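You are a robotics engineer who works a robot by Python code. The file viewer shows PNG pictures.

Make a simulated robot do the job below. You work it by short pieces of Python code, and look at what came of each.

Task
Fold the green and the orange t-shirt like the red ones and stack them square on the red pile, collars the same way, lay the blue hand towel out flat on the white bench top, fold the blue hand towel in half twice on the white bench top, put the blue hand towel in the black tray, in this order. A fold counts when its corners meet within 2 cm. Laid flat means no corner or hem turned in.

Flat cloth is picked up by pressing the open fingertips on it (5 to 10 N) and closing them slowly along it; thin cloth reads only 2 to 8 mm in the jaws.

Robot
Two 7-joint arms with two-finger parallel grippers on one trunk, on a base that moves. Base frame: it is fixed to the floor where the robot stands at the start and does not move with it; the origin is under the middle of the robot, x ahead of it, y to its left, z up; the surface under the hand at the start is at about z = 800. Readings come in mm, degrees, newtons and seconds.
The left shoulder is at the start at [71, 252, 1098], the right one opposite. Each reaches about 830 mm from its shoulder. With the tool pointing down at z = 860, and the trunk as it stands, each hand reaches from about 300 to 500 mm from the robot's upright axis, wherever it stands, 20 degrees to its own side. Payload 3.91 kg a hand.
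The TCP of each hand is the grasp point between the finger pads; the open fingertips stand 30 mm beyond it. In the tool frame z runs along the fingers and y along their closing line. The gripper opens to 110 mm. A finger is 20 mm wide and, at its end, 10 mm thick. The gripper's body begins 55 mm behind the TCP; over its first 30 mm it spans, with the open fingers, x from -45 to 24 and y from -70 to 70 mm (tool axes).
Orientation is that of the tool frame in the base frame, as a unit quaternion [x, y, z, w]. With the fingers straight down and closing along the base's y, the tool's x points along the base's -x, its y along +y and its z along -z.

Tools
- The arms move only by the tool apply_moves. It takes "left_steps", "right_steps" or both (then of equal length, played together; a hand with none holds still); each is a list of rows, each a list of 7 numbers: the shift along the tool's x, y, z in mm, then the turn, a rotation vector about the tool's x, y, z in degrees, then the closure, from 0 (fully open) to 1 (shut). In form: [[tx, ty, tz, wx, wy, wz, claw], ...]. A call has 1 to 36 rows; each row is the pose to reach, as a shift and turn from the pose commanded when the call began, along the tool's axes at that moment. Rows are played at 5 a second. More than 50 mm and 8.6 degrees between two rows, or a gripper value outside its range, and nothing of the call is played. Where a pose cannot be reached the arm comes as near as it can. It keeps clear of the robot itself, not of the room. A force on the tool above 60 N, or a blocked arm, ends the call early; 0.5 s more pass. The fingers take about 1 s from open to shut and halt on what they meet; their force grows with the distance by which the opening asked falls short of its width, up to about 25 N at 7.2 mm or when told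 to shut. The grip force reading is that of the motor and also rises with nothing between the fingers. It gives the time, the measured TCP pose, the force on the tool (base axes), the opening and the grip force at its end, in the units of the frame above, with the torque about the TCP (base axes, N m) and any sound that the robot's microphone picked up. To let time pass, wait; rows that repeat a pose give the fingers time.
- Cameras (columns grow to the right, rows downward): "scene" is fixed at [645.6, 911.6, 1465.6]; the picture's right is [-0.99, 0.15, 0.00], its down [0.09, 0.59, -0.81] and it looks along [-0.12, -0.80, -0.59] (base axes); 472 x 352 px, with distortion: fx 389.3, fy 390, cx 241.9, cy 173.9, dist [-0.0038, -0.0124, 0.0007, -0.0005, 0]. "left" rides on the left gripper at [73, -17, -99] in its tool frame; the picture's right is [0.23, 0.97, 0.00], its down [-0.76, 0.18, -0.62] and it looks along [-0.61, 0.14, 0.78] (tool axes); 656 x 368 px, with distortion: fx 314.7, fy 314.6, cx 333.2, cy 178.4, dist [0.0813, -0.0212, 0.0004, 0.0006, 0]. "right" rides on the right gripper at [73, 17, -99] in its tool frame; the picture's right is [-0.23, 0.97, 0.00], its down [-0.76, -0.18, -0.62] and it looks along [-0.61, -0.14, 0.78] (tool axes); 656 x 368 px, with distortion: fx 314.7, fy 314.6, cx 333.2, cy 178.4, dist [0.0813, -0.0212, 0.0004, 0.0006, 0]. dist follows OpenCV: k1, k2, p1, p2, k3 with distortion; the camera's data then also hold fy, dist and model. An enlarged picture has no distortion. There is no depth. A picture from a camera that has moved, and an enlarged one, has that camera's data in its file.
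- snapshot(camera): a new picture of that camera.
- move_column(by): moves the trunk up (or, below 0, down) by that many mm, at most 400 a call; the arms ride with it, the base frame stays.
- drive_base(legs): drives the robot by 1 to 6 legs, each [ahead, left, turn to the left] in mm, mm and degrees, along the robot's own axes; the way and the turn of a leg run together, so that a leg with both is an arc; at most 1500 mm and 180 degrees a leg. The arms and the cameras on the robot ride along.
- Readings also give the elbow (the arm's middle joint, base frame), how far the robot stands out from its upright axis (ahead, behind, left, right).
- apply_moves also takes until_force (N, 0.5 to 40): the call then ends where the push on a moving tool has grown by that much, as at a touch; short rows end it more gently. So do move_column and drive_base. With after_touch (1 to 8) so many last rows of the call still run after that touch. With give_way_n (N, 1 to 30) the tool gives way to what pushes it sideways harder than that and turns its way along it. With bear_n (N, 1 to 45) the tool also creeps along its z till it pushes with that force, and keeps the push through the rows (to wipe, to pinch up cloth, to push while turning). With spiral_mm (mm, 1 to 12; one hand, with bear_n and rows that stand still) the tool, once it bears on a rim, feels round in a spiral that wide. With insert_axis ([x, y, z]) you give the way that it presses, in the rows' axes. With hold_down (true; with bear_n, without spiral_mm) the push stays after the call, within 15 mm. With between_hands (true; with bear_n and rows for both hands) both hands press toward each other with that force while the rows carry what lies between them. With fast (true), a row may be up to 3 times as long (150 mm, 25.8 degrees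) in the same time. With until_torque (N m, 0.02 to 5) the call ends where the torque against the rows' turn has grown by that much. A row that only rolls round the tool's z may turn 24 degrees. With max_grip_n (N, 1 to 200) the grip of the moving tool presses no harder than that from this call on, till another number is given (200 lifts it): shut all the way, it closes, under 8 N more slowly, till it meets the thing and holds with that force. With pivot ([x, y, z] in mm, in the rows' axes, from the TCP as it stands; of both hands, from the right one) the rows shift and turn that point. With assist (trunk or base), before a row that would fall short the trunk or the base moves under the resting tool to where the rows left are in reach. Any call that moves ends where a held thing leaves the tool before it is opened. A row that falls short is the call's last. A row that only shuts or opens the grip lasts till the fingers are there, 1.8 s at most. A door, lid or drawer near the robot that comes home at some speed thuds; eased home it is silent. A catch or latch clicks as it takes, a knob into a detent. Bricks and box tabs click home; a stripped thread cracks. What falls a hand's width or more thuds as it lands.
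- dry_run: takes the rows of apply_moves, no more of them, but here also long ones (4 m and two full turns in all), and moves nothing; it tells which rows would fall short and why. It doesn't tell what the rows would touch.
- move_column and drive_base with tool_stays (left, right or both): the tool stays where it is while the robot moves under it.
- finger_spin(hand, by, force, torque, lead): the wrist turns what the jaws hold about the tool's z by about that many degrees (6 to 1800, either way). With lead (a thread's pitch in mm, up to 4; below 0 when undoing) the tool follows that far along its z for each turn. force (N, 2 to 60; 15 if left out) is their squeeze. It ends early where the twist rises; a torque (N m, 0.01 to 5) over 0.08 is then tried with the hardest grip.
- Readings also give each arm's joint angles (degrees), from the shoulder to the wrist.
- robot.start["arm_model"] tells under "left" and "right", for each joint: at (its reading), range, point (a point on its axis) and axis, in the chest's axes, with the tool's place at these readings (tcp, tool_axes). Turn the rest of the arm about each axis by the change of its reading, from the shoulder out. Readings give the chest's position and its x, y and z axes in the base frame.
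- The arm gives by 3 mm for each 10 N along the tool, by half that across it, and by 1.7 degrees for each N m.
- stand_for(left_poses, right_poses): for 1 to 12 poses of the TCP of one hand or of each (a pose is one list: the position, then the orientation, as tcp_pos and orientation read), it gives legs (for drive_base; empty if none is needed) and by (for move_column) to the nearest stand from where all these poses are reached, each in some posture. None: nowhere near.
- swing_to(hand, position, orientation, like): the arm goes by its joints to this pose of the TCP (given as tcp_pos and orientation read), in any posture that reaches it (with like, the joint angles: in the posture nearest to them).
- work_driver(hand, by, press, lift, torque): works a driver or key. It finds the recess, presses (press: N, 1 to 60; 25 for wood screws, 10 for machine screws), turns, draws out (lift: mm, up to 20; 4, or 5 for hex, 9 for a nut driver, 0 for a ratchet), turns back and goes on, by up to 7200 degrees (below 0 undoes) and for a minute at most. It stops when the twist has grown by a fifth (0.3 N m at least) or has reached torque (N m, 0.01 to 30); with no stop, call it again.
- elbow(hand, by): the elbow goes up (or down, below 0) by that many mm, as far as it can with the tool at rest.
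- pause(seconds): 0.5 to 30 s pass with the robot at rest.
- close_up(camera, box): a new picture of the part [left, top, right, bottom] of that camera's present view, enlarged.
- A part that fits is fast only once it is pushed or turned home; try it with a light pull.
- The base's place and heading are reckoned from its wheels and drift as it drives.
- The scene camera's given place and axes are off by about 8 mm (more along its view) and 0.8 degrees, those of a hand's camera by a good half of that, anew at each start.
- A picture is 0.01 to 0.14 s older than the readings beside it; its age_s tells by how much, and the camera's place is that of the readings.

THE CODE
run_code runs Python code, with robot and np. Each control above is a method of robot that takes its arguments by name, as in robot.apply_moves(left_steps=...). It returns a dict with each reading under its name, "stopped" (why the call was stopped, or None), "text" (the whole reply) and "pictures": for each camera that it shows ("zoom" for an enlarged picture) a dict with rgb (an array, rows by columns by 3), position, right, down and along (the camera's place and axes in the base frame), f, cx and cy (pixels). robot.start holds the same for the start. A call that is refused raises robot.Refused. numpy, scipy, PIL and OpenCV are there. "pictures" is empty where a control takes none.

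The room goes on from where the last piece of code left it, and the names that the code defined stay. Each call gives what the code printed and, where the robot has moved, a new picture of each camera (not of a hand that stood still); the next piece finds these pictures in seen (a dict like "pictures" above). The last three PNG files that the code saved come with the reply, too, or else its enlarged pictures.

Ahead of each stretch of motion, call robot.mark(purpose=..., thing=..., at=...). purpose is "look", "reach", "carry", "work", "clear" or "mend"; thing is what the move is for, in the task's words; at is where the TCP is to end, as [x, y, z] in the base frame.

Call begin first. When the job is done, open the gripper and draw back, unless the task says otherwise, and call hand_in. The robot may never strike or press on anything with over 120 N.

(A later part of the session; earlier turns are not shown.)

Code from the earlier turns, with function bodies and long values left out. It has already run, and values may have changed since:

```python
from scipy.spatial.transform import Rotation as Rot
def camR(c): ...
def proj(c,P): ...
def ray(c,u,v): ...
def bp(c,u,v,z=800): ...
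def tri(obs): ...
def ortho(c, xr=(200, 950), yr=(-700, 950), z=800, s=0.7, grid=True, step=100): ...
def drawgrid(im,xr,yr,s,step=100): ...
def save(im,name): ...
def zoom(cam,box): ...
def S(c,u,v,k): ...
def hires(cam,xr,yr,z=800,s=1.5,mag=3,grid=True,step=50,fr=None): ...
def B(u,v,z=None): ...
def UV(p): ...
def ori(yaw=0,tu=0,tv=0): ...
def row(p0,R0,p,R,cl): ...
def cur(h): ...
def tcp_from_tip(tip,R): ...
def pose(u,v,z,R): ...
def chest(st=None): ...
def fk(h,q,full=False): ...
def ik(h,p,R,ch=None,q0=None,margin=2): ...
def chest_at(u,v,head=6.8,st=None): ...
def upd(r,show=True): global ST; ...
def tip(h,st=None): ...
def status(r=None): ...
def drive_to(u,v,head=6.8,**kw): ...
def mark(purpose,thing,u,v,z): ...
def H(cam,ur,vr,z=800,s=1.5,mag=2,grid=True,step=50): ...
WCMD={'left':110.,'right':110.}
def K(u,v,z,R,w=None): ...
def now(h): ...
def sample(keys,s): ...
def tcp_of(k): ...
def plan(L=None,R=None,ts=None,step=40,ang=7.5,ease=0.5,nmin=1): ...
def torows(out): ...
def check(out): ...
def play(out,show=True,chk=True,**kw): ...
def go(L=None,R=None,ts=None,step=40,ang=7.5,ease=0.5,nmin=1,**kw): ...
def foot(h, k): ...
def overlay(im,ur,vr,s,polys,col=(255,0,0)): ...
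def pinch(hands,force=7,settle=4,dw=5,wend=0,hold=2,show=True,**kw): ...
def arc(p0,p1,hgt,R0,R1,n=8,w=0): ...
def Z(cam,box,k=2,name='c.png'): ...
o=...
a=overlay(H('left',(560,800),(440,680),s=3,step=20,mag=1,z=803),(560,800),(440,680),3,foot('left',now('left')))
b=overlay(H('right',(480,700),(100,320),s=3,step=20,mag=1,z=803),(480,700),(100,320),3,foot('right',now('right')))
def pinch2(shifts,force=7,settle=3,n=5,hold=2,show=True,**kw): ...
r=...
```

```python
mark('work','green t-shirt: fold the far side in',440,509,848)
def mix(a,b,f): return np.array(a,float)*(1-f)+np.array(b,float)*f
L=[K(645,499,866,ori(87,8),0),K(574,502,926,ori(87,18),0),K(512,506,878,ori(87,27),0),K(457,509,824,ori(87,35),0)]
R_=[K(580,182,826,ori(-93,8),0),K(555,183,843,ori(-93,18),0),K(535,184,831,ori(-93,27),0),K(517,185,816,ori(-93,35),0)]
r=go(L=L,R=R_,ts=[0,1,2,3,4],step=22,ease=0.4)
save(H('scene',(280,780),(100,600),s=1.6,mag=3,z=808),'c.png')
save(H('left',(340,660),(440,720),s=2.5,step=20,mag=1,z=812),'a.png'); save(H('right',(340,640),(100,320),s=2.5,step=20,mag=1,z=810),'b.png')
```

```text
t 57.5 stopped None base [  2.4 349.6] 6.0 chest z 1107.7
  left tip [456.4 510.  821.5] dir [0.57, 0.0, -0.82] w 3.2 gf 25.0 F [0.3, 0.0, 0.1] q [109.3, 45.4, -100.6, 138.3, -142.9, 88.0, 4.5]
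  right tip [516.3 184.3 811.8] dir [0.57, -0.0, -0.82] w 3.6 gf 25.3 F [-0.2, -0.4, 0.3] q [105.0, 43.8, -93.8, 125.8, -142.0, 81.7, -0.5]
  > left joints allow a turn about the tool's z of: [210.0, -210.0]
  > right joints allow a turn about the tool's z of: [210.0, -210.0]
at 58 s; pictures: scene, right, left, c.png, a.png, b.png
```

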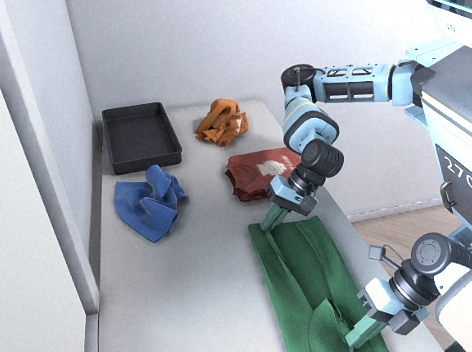

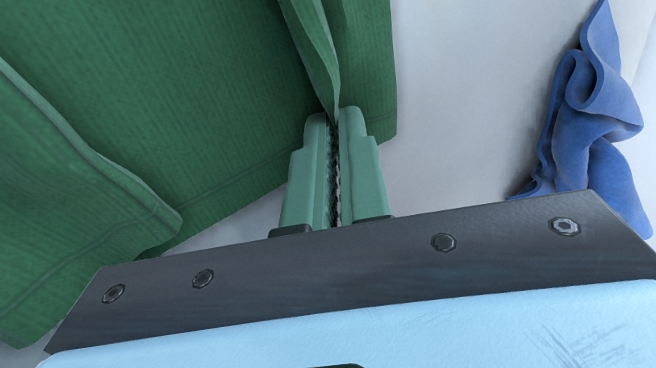

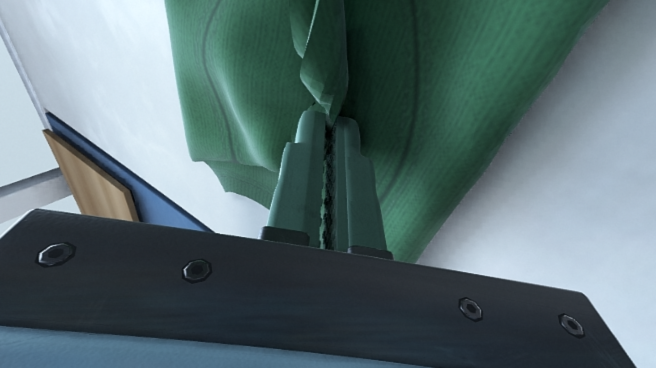

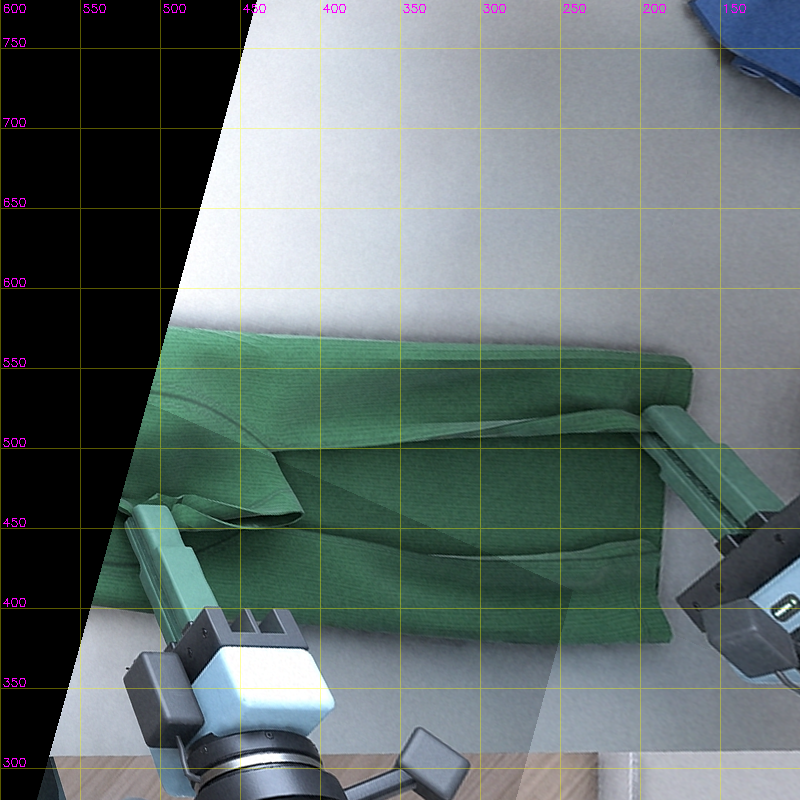

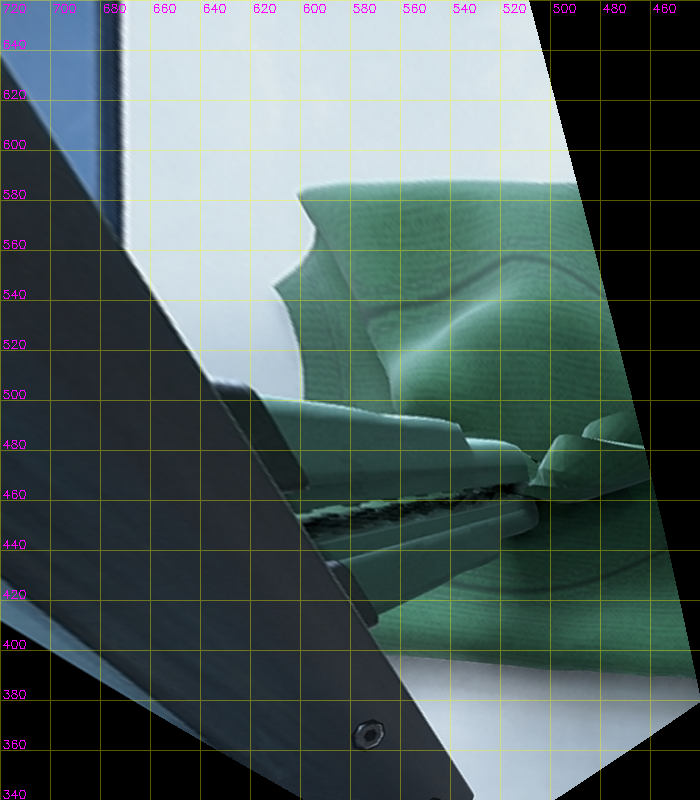

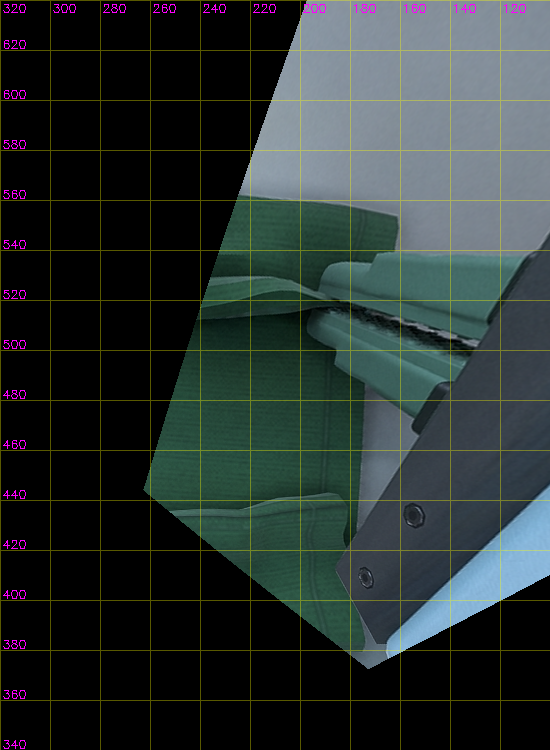

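```python
def dry(L=None,R=None):
    d={}
    for h,ks in (('left',L),('right',R)):
        if ks:
            p0,R0=cur(h); d[h+'_steps']=[row(p0,R0,tcp_of(k),k[1],1) for k in ks]
    return robot.dry_run(**d)['text']
for asg in 'AB':
  for v,z,tv in ((195,803,0),(195,815,25),(400,1010,0),(400,805,0),(595,820,-25),(595,805,0)):
    for lean in (0,12):
        uc=468+(v-172)*0.05
        far=lambda y:[K(uc+65,v,900,ori(y*2/3,-lean,tv)),K(uc+65,v,z,ori(y,-lean,tv))]
        near=lambda y:[K(uc-65,v,900,ori(y,lean,tv)),K(uc-65,v,z,ori(0,lean,tv))]
        t=dry(L=far(179),R=near(-20)) if asg=='A' else dry(L=near(20),R=far(-179))
        print(asg,v,z,tv,lean,t[:170])
```

```text
A 195 803 0 0 left hand would fall short: row 1, 2 (row 1: the arm would meet the robot's body; short by 13.0 mm and 2.0 degrees; no clear posture reaches the last pose from here; it d
A 195 803 0 12 left hand would fall short: row 1, 2 (row 1: the arm would meet the robot's body; short by 32.0 mm and 5.0 degrees; no clear posture reaches the last pose from here; it d
A 195 815 25 0 left hand would fall short: row 1, 2 (row 1: the arm would meet the robot's body; short by 78.0 mm and 10.0 degrees; no clear posture reaches the last pose from here; it 
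A 195 815 25 12 left hand would fall short: row 1, 2 (row 1: the arm would meet the robot's body; short by 93.0 mm and 15.0 degrees; no clear posture reaches the last pose from here; it 
A 400 1010 0 0 every row is in reach
A 400 1010 0 12 every row is in reach
A 400 805 0 0 every row is in reach
A 400 805 0 12 every row is in reach
A 595 820 -25 0 right hand would fall short: row 1, 2 (row 1: the arm would meet the robot's body; short by 139.0 mm and 28.0 degrees; no clear posture reaches the last pose from here; i
A 595 820 -25 12 right hand would fall short: row 1, 2 (row 1: the arm would meet the robot's body; short by 142.0 mm and 28.0 degrees; no clear posture reaches the last pose from here; i
A 595 805 0 0 right hand would fall short: row 1, 2 (row 1: the arm would meet the robot's body; short by 71.0 mm and 13.0 degrees; no clear posture reaches the last pose from here; it
A 595 805 0 12 right hand would fall short: row 1, 2 (row 1: the arm would meet the robot's body; short by 74.0 mm and 13.0 degrees; no clear posture reaches the last pose from here; it
B 195 803 0 0 every row is in reach
B 195 803 0 12 every row is in reach
B 195 815 25 0 left hand would fall short: row 1, 2 (row 1: the arm would meet the robot's body; short by 57.0 mm and 14.0 degrees; no clear posture reaches the last pose from here; it 
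B 195 815 25 12 left hand would fall short: row 1, 2 (row 1: the arm would meet the robot's body; short by 67.0 mm and 16.0 degrees; no clear posture reaches the last pose from here; it 
B 400 1010 0 0 every row is in reach
B 400 1010 0 12 every row is in reach
B 400 805 0 0 every row is in reach
B 400 805 0 12 every row is in reach
B 595 820 -25 0 right hand would fall short: row 1, 2 (row 1: the arm would meet the robot's body; short by 165.0 mm and 17.0 degrees; no clear posture reaches the last pose from here; i
B 595 820 -25 12 right hand would fall short: row 1, 2 (row 1: the arm would meet the robot's body; short by 176.0 mm and 22.0 degrees; no clear posture reaches the last pose from here; i
B 595 805 0 0 right hand would fall short: row 1, 2 (row 1: the arm would meet the robot's body; short by 109.0 mm and 12.0 degrees; no clear posture reaches the last pose from here; i
B 595 805 0 12 right hand would fall short: row 1, 2 (row 1: the arm would meet the robot's body; short by 126.0 mm and 16.0 degrees; no clear posture reaches the last pose from here; i
at 58 s; pictures: scene
```

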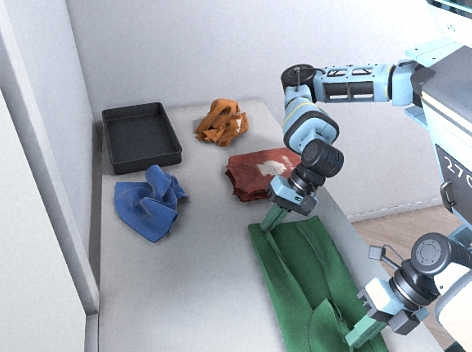

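```python
mark('clear','green t-shirt: let go of the far flap',430,512,875)
o={'left':[K(455,510,825,ori(87,35),16),K(447,510,826,ori(87,33),16),K(436,511,829,ori(87,30),16)],
   'right':[K(515,184,816,ori(-93,35),16),K(507,185,817,ori(-93,33),16),K(496,185,820,ori(-93,30),16)]}
r=play(o,show=False)
mark('reach','green t-shirt: turn it on the bench',486,535,890)
r=go(L=[K(432,515,858,ori(70,20),20),K(486,535,865,ori(-3,0),30)],R=[K(480,200,850,ori(-93,20),16),K(468,265,860,ori(-93,0),10)],step=35,ang=8.3,ease=0.3)
save(H('scene',(280,780),(100,600),s=1.6,mag=3,z=808),'c.png')
save(H('left',(340,660),(380,720),s=2.5,step=20,mag=1,z=812),'a.png'); save(H('right',(340,640),(100,340),s=2.5,step=20,mag=1,z=808),'b.png')
```

```text
t 62.0 stopped None base [  2.4 349.6] 6.0 chest z 1107.9
  left tip [485.8 535.4 864.8] dir [-0.01, 0.0, -1.0] w 31.2 gf 0.0 F [-0.1, 0.1, -0.2] q [124.6, 43.5, -98.2, 110.7, -88.3, 84.4, -115.5]
  right tip [468.  265.9 860.2] dir [-0.0, -0.0, -1.0] w 10.8 gf 0.0 F [-0.3, -0.2, 0.1] q [112.7, 26.7, -84.5, 106.8, -95.4, 94.1, -8.1]
  > left joints allow a turn about the tool's z of: [50.0, -280.0]
  > right joints allow a turn about the tool's z of: [180.0, -160.0]
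at 62 s; pictures: scene, right, left, c.png, a.png, b.png
```

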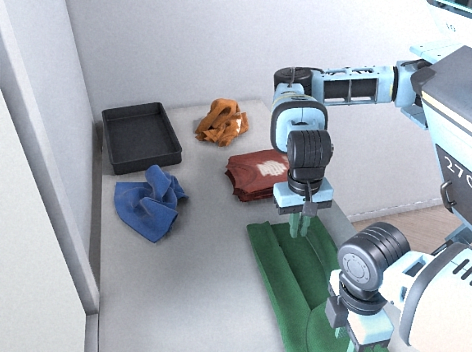

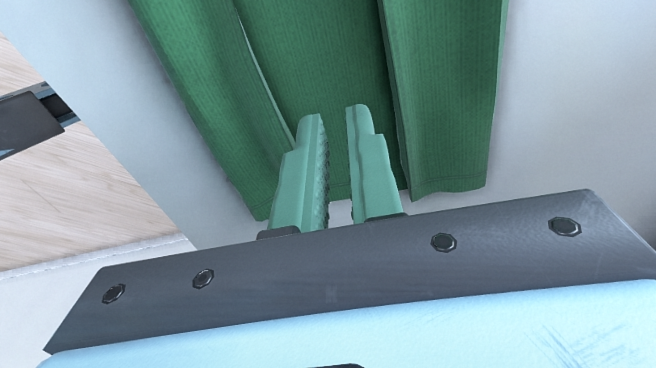

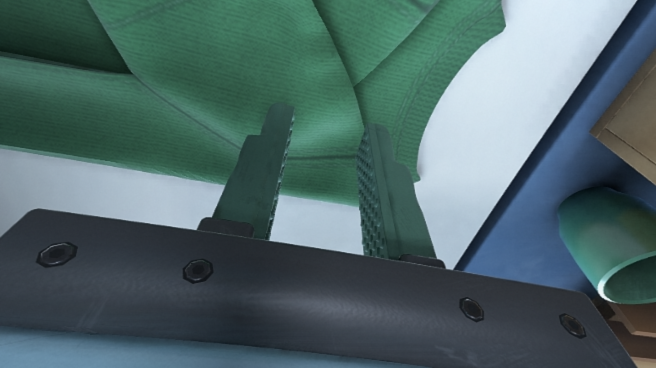

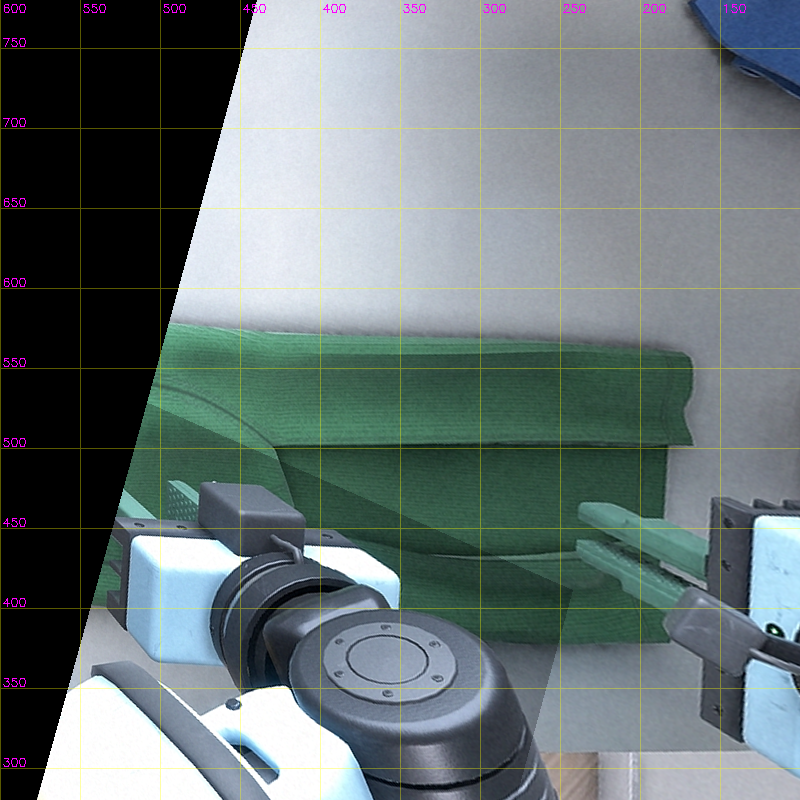

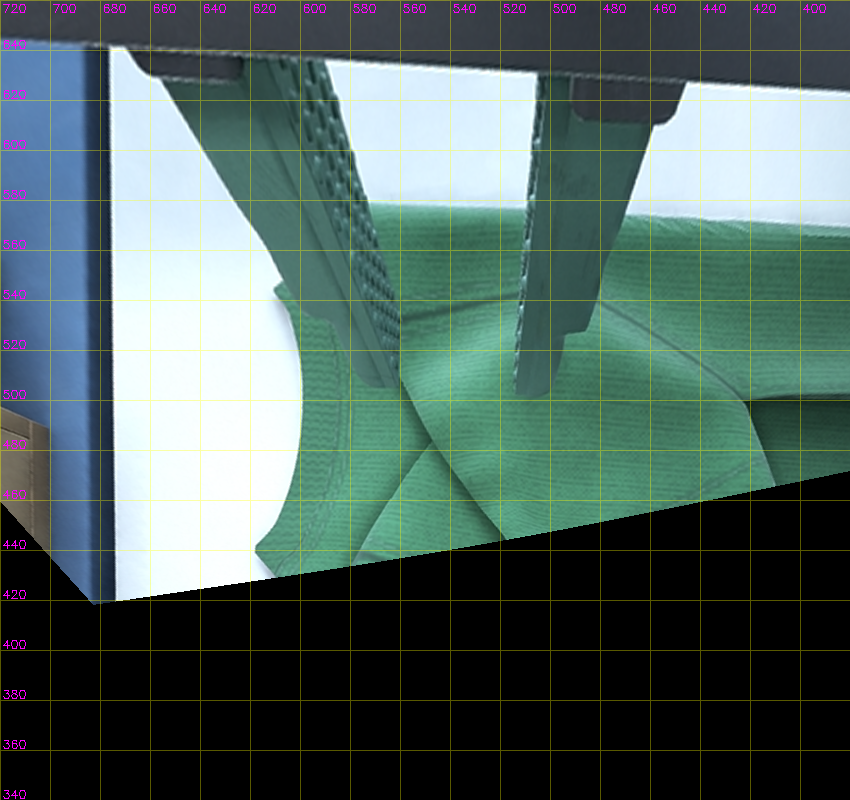

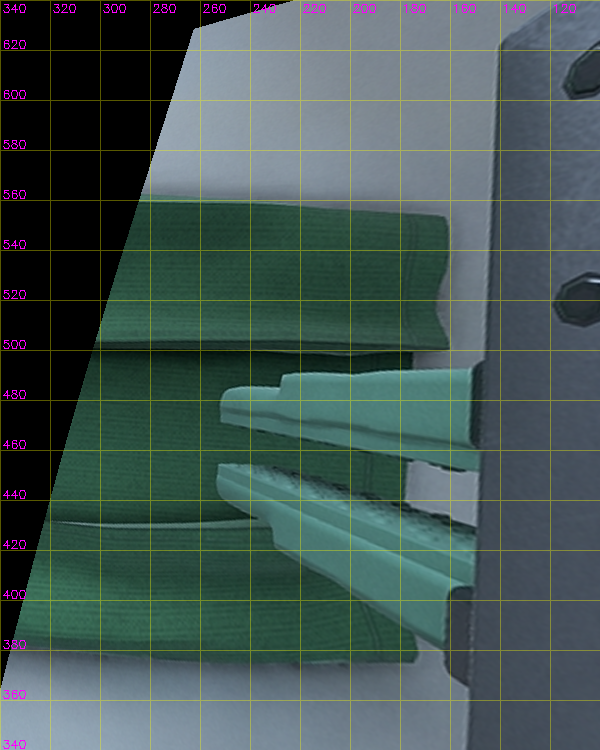

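```python
def rigid_rows(c0,c1,ang,n,settle=3,hands=('left','right'),end=1):
    out={}
    for h in hands:
        p,R,w=now(h); ks=[(p.copy(),R,w)]*settle
        for i in range(1,n+1):
            a=i/n; f=0.6*a+0.4*(1-np.cos(np.pi*a))/2
            Rz=Rot.from_euler('z',ang*f,degrees=True); c=mix(c0,c1,f)
            q=Rz.apply([p[0]-c0[0],p[1]-c0[1],0])+[c[0],c[1],p[2]]
            ks.append((q,Rz*R,w))
        out[h]=ks+[ks[-1]]*end
    return out
print(dry(L=[K(486,535,815,ori(-3),30),K(390,470,815,ori(45),30),K(349,350,815,ori(90),30)],R=[K(467,265,806,ori(-93),10),K(570,280,806,ori(-45),10),K(619,350,806,ori(0),10)]))
print(dry(L=[K(600,430,880,ori(90,0,-20),30),K(697,412,805,ori(90,0,-20),30)],R=[K(600,270,880,ori(-90,0,20),10),K(697,288,805,ori(-90,0,20),10)]))
print(dry(L=[K(600,430,880,ori(90,0,-20),30),K(790,412,880,ori(90,30,-20),30),K(600,412,1010,ori(90,25,-20),30),K(400,412,820,ori(90,25,-20),30)],R=[K(600,270,880,ori(-90,0,20),10),K(790,288,880,ori(-90,30,20),10),K(600,288,1010,ori(-90,25,20),10),K(400,288,820,ori(-90,25,20),10)]))
```

```text
every row is in reach
every row is in reach
every row is in reach
at 62 s; pictures: scene
```

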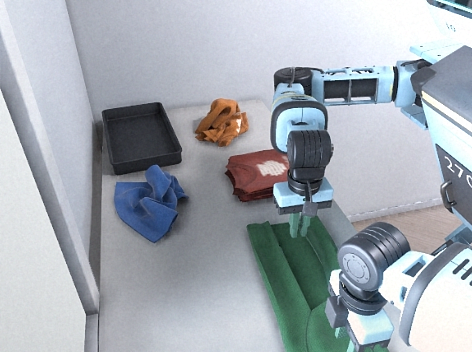

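```python
mark('work','green t-shirt: turn it on the bench',349,350,840)
r=go(L=[K(486,530,815,ori(-3,0),30)],R=[K(467,265,807,ori(-93,0),10)],step=18,show=False)
o=rigid_rows((476.5,400),(486,350),93.5,20,settle=3)
r=play(o,bear_n=4)
save(H('scene',(220,780),(100,600),s=1.6,mag=3,z=808),'c.png')
```

```text
t 68.5 stopped None base [  2.4 349.6] 6.0 chest z 1107.9
  left tip [356.  353.2 808.6] dir [0.01, 0.0, -1.0] w 29.6 gf 0.5 F [0.7, 1.2, 4.7] q [109.7, 15.4, -93.5, 118.8, -101.9, 89.6, 15.4]
  right tip [622.2 348.2 802.2] dir [0.01, -0.01, -1.0] w 10.8 gf 0.0 F [-1.3, -1.5, 4.2] q [112.0, -1.8, -90.0, 48.7, -96.6, 85.1, -130.4]
  > left joints allow a turn about the tool's z of: [190.0, -160.0]
  > right joints allow a turn about the tool's z of: [300.0, -40.0]
at 69 s; pictures: scene, right, left, c.png
```

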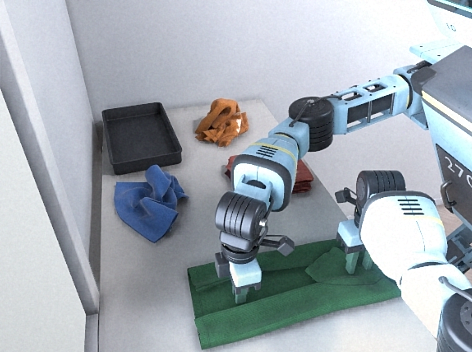

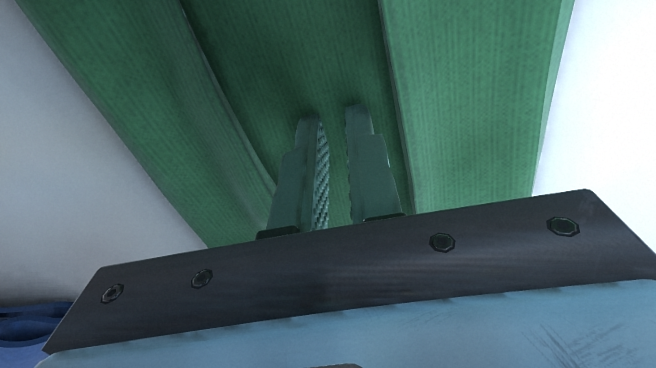

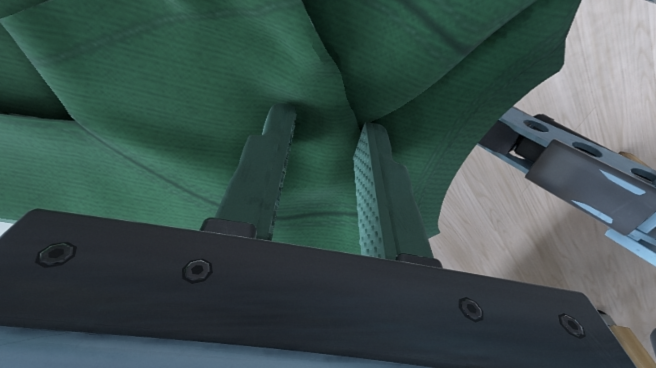

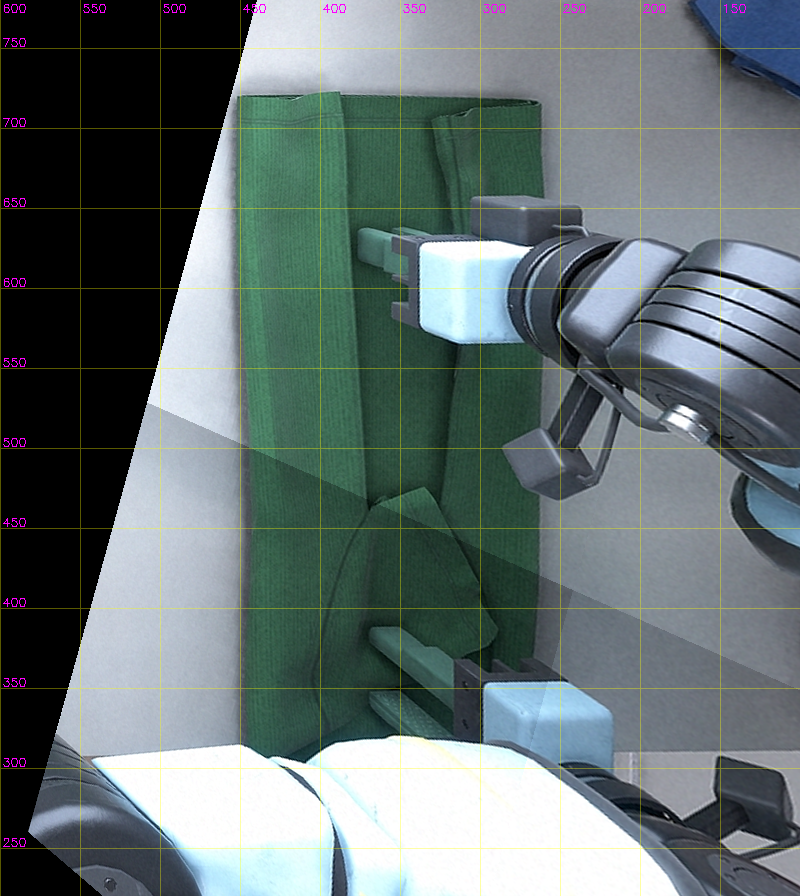

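```python
mark('reach','green t-shirt: hem corners',689,412,870)
r=go(L=[K(360,358,845,ori(90,0,-3),32),K(520,425,865,ori(90,0,-15),36),K(688,415,842,ori(90,0,-20),36)],
     R=[K(624,345,838,ori(-5,0,3),16),K(660,300,855,ori(-50,0,15),36),K(688,288,842,ori(-90,0,20),36)],step=40,ang=8.3,ease=0.3)
if r:
    a=overlay(H('left',(600,800),(320,520),s=3.5,step=20,mag=1,z=806),(600,800),(320,520),3.5,foot('left',now('left')))
    b=overlay(H('right',(600,800),(190,390),s=3.5,step=20,mag=1,z=806),(600,800),(190,390),3.5,foot('right',now('right')))
    save(a,'a.png'); save(b,'b.png')
```

```text
t 71.8 stopped None base [  2.4 349.6] 6.0 chest z 1107.3
  left tip [688.  412.2 838.2] dir [-0.01, -0.34, -0.94] w 35.6 gf 0.0 F [-0.9, -0.1, -0.1] q [111.2, 8.1, -77.8, 38.2, -85.9, 80.7, -62.0]
  right tip [687.  287.7 840.4] dir [0.0, 0.34, -0.94] w 35.6 gf 0.0 F [-0.2, -0.2, 0.3] q [111.5, 6.0, -77.7, 36.7, -86.5, 80.4, -62.1]
  > left joints allow a turn about the tool's z of: [110.0, -230.0]
  > right joints allow a turn about the tool's z of: [230.0, -110.0]
at 72 s; pictures: scene, right, left, a.png, b.png
```

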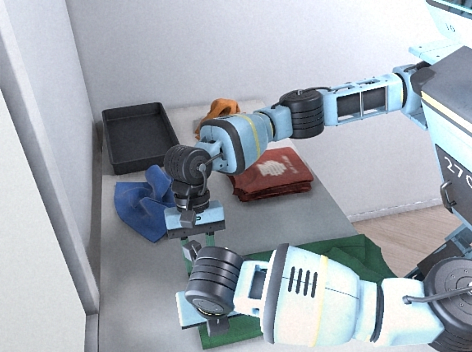

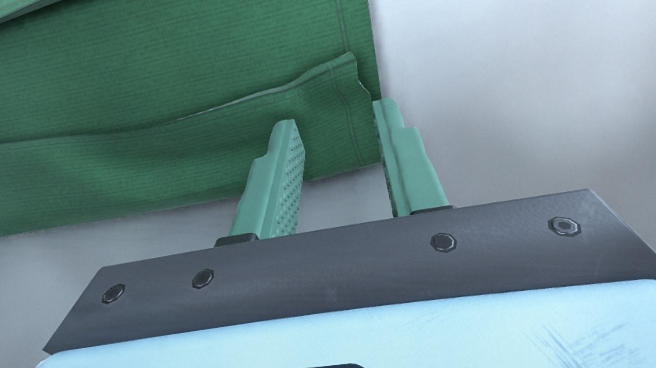

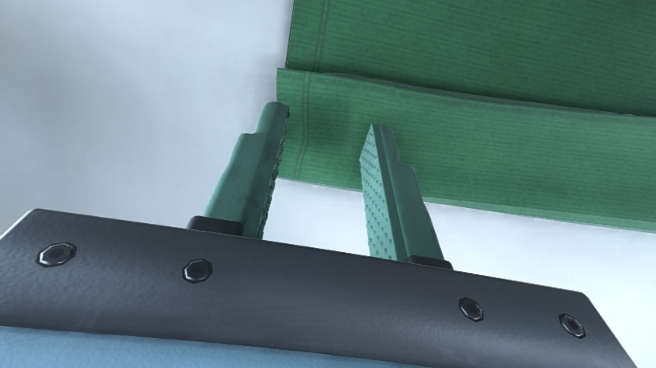

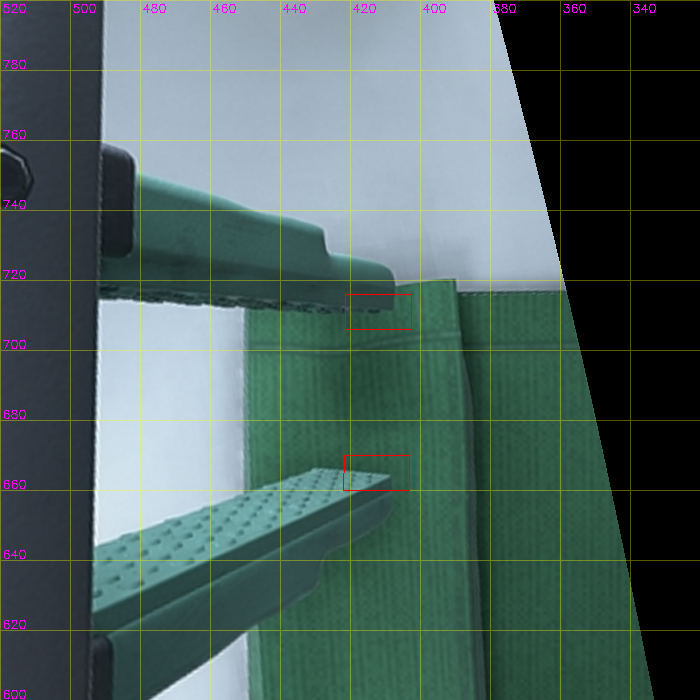

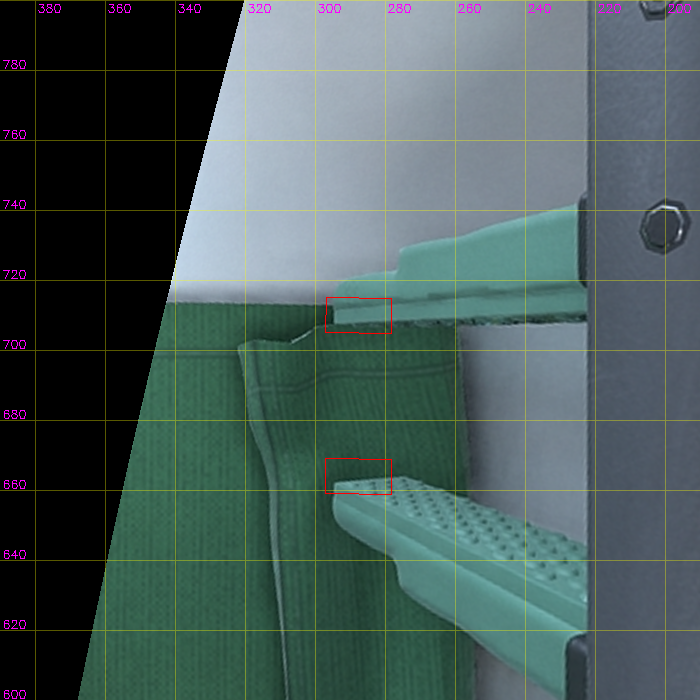

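```python
def pinch2(shifts,force=7,settle=3,n=5,hold=2,show=True,wlast=9,**kw):
    """shifts: {hand: (du,dv)} total shift of the TCP in bench coords while the jaws shut"""
    d={}
    for h,sh in shifts.items():
        p0,R0=cur(h); w0=WCMD[h]; t=R0.inv().apply(np.array(list(B(sh[0],sh[1]))+[sh[2] if len(sh)>2 else 0.]))
        ws=[w0]*settle+list(np.linspace(w0,wlast,n+1)[1:])+[0]*(hold+1)
        d[h+'_steps']=[]
        for w in ws:
            f=min(1,(w0-w)/(w0-4)); d[h+'_steps'].append([float(t[0]*f),float(t[1]*f),float(t[2]*f),0,0,0,float(1-w/110)])
        WCMD[h]=0.
    return upd(robot.apply_moves(bear_n=force,**d,**kw),show)
mark('reach','green t-shirt: hem corners',690,420,840)
r=go(L=[K(690,414,815,ori(90,0,-20),36)],R=[K(685,287,811,ori(-90,0,20),36)],step=14,show=False)
r=pinch2({'left':(-15,0),'right':(-15,0)},8,settle=4,n=5)
za=Z('left',[200,30,480,190],1.5,'a.png'); zb=Z('right',[200,30,480,190],1.5,'b.png')
```

```text
t 75.3 stopped None base [  2.4 349.6] 6.0 chest z 1107.3
  left tip [676.2 411.4 812.5] dir [0.01, -0.34, -0.94] w 6.4 gf 3.1 F [1.6, 0.3, 8.1] q [108.2, 11.7, -79.0, 46.6, -87.9, 76.6, -57.4]
  right tip [671.6 291.4 806.6] dir [0.01, 0.35, -0.94] w 4.0 gf 18.3 F [1.8, 0.5, 10.2] q [107.6, 9.7, -78.8, 45.3, -88.2, 76.1, -58.3]
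  > left joints allow a turn about the tool's z of: [110.0, -230.0]
  > right joints allow a turn about the tool's z of: [230.0, -110.0]
at 75 s; pictures: scene, right, left, a.png, b.png
```

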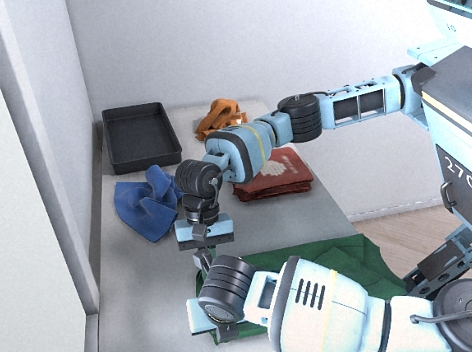

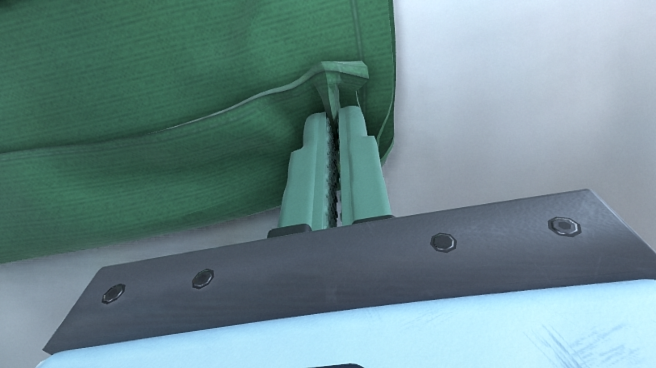

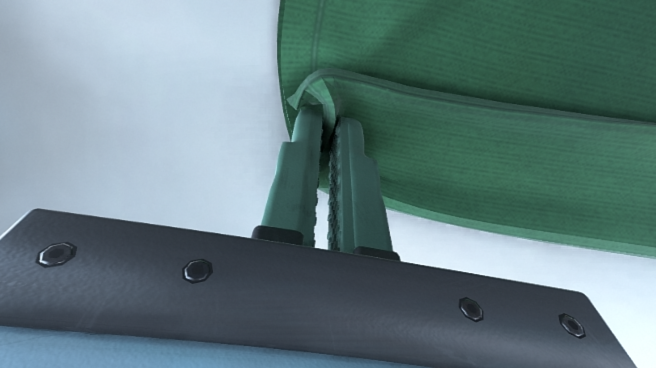

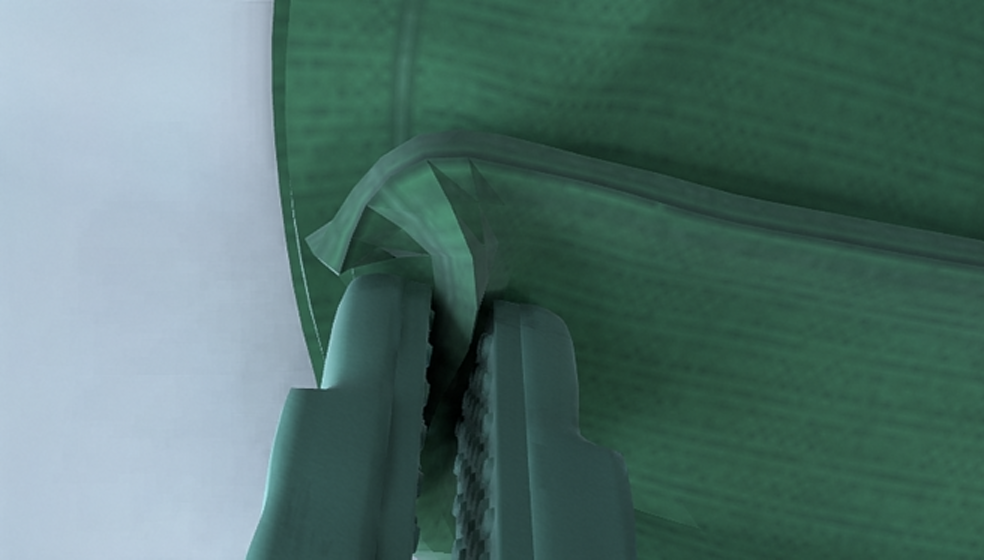

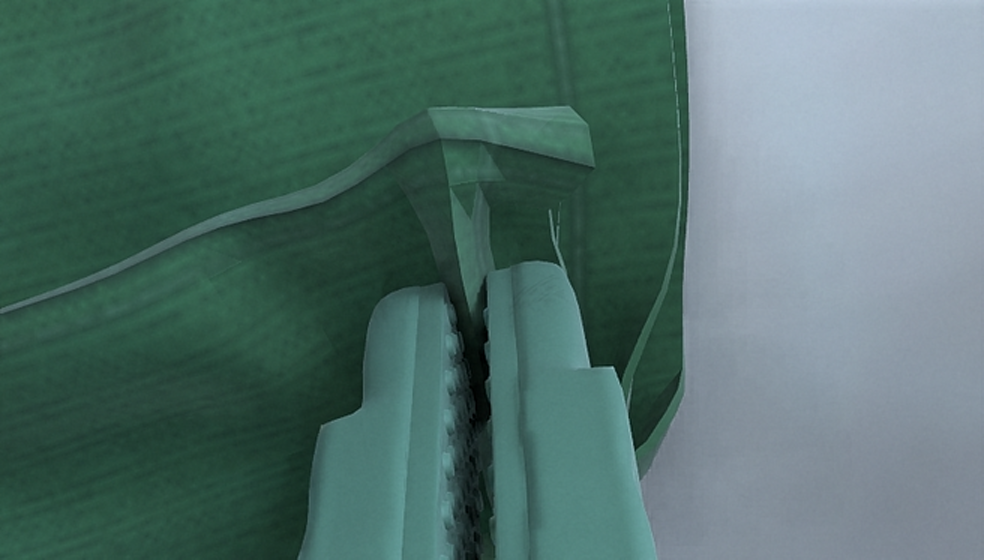

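```python
mark('work','green t-shirt: fold the hem up to the collar',750,412,885)
r=go(L=[K(690,413,828,ori(90,6,-20),0),K(760,414,858,ori(90,25,-20),0)],R=[K(686,290,824,ori(-90,6,20),0),K(758,290,855,ori(-90,25,20),0)],step=16,ang=5)
za=Z('left',[100,0,560,260],1.5,'a.png'); zb=Z('right',[100,0,560,260],1.5,'b.png'); zc=Z('scene',[130,220,410,352],2,'c.png')
```

```text
t 77.3 stopped None base [  2.4 349.6] 6.0 chest z 1107.1
  left tip [759.2 414.4 852.5] dir [0.41, -0.34, -0.85] w 2.8 gf 25.1 F [-0.3, -0.1, -0.2] q [110.2, 14.0, -80.3, 51.1, -100.4, 57.7, -53.5]
  right tip [757.  289.9 848.9] dir [0.4, 0.33, -0.85] w 4.0 gf 17.0 F [-0.7, 0.0, -0.1] q [110.3, 10.6, -80.3, 47.7, -100.1, 57.8, -55.3]
  > left joints allow a turn about the tool's z of: [120.0, -230.0]
  > right joints allow a turn about the tool's z of: [230.0, -110.0]
at 77 s; pictures: scene, right, left, a.png, b.png, c.png
```

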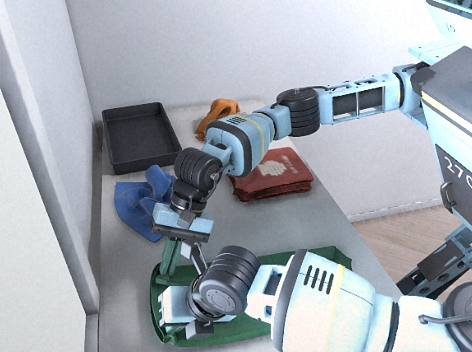

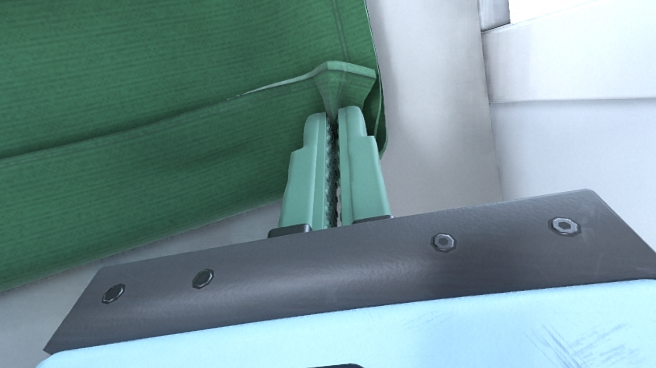

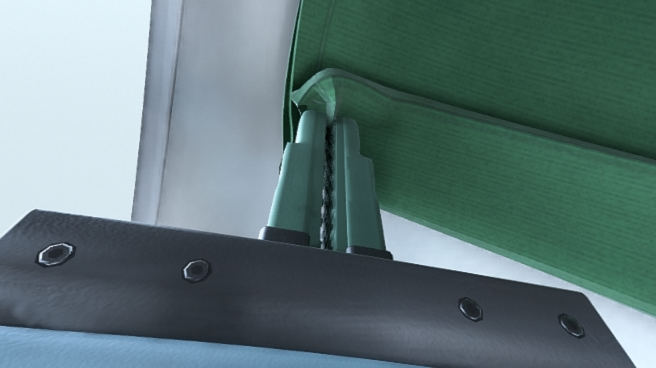

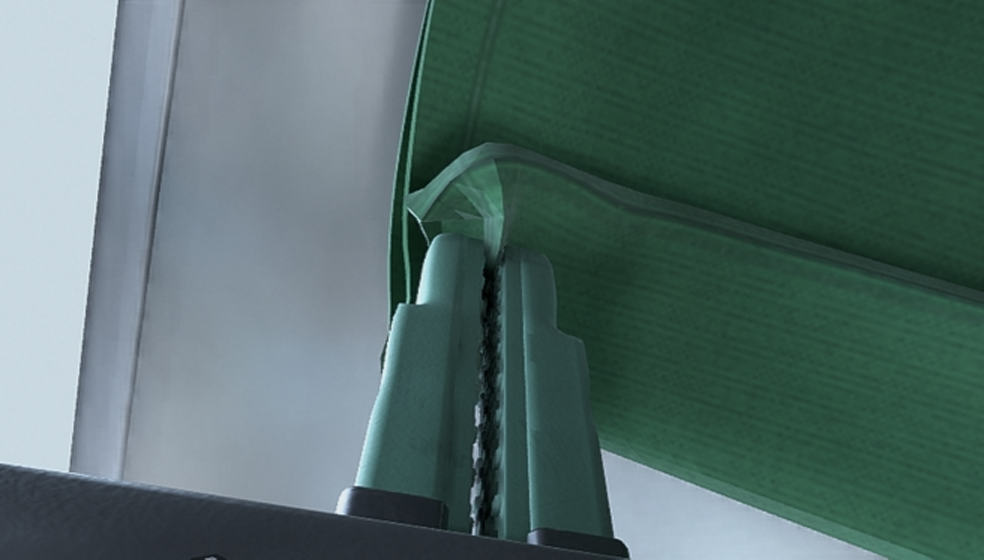

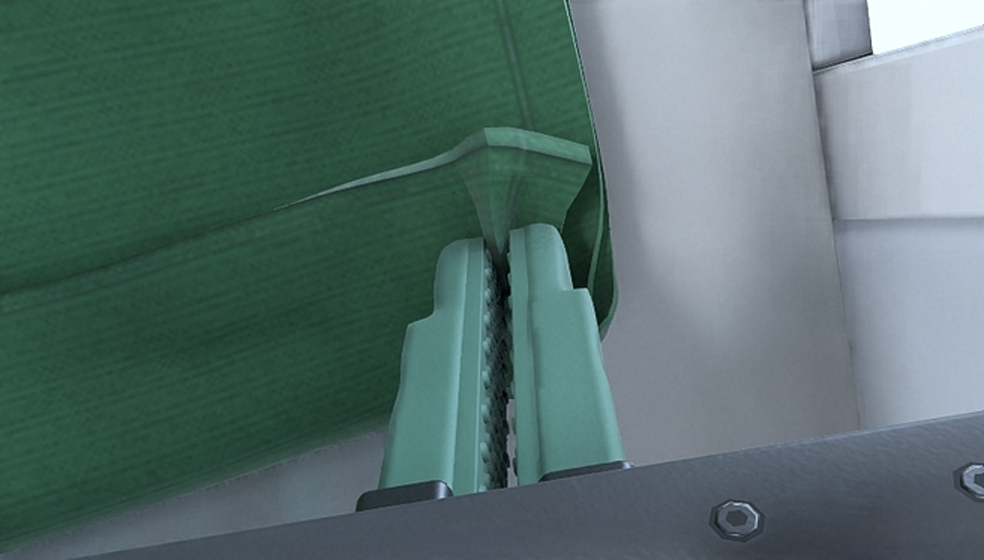

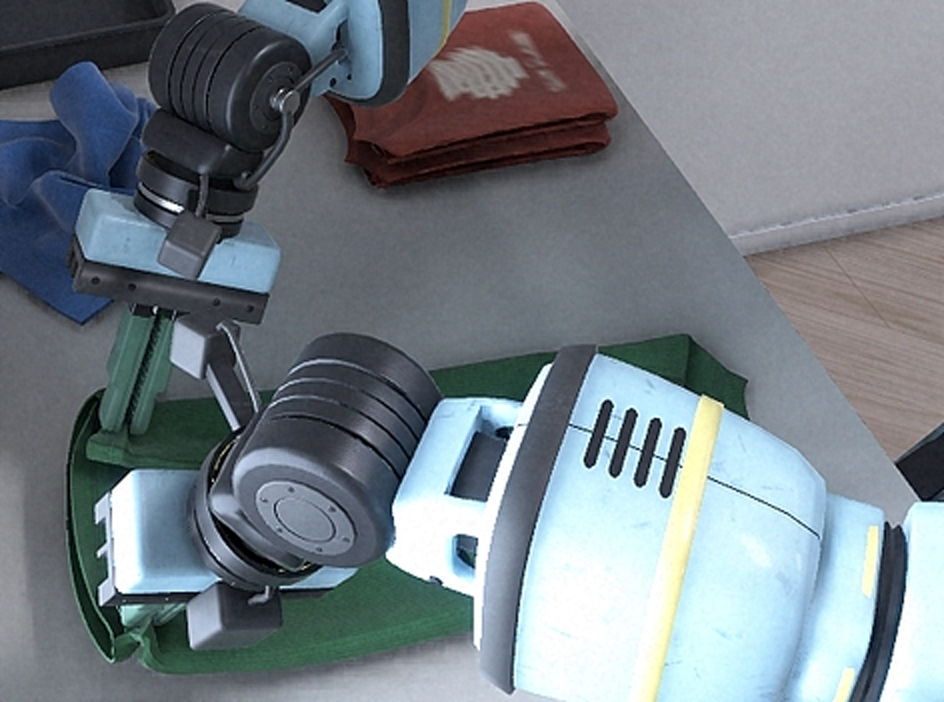

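```python
print('shoulder',UV(bp(*S(zc,690,336,2),812)),'collar tip',UV(bp(*S(zc,748,381,2),806)))
mark('work','green t-shirt: fold the hem up to the collar',430,412,880)
L=[K(675,415,925,ori(90,25,-20),0),K(578,415,985,ori(90,25,-20),0),K(500,415,922,ori(90,27,-20),0),K(440,415,862,ori(90,28,-20),0)]
R_=[K(674,289,922,ori(-90,25,20),0),K(577,289,982,ori(-90,25,20),0),K(499,289,919,ori(-90,27,20),0),K(439,289,859,ori(-90,28,20),0)]
r=go(L=L,R=R_,step=24,ease=0.4)
save(H('scene',(280,700),(200,560),s=2,mag=3,z=815,step=20),'c.png')
save(H('left',(300,620),(300,520),s=2.5,step=20,mag=1,z=812),'a.png'); save(H('right',(300,620),(180,400),s=2.5,step=20,mag=1,z=812),'b.png')
```

```text
shoulder [383.9 291.4 812. ] collar tip [361.7 332.9 806. ]
t 82.4 stopped None base [  2.4 349.6] 6.0 chest z 1107.6
  left tip [439.9 414.  861.4] dir [0.46, -0.32, -0.83] w 2.8 gf 24.8 F [0.1, -0.2, 0.0] q [107.4, 41.0, -89.2, 137.4, -132.6, 76.1, 10.3]
  right tip [438.7 290.6 858.7] dir [0.45, 0.33, -0.83] w 4.0 gf 16.9 F [-0.3, 0.0, 0.1] q [107.4, 38.7, -89.5, 135.8, -132.2, 75.6, 9.7]
  > left joints allow a turn about the tool's z of: [240.0, -210.0]
  > right joints allow a turn about the tool's z of: [220.0, -240.0]
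at 83 s; pictures: scene, right, left, c.png, a.png, b.png
```

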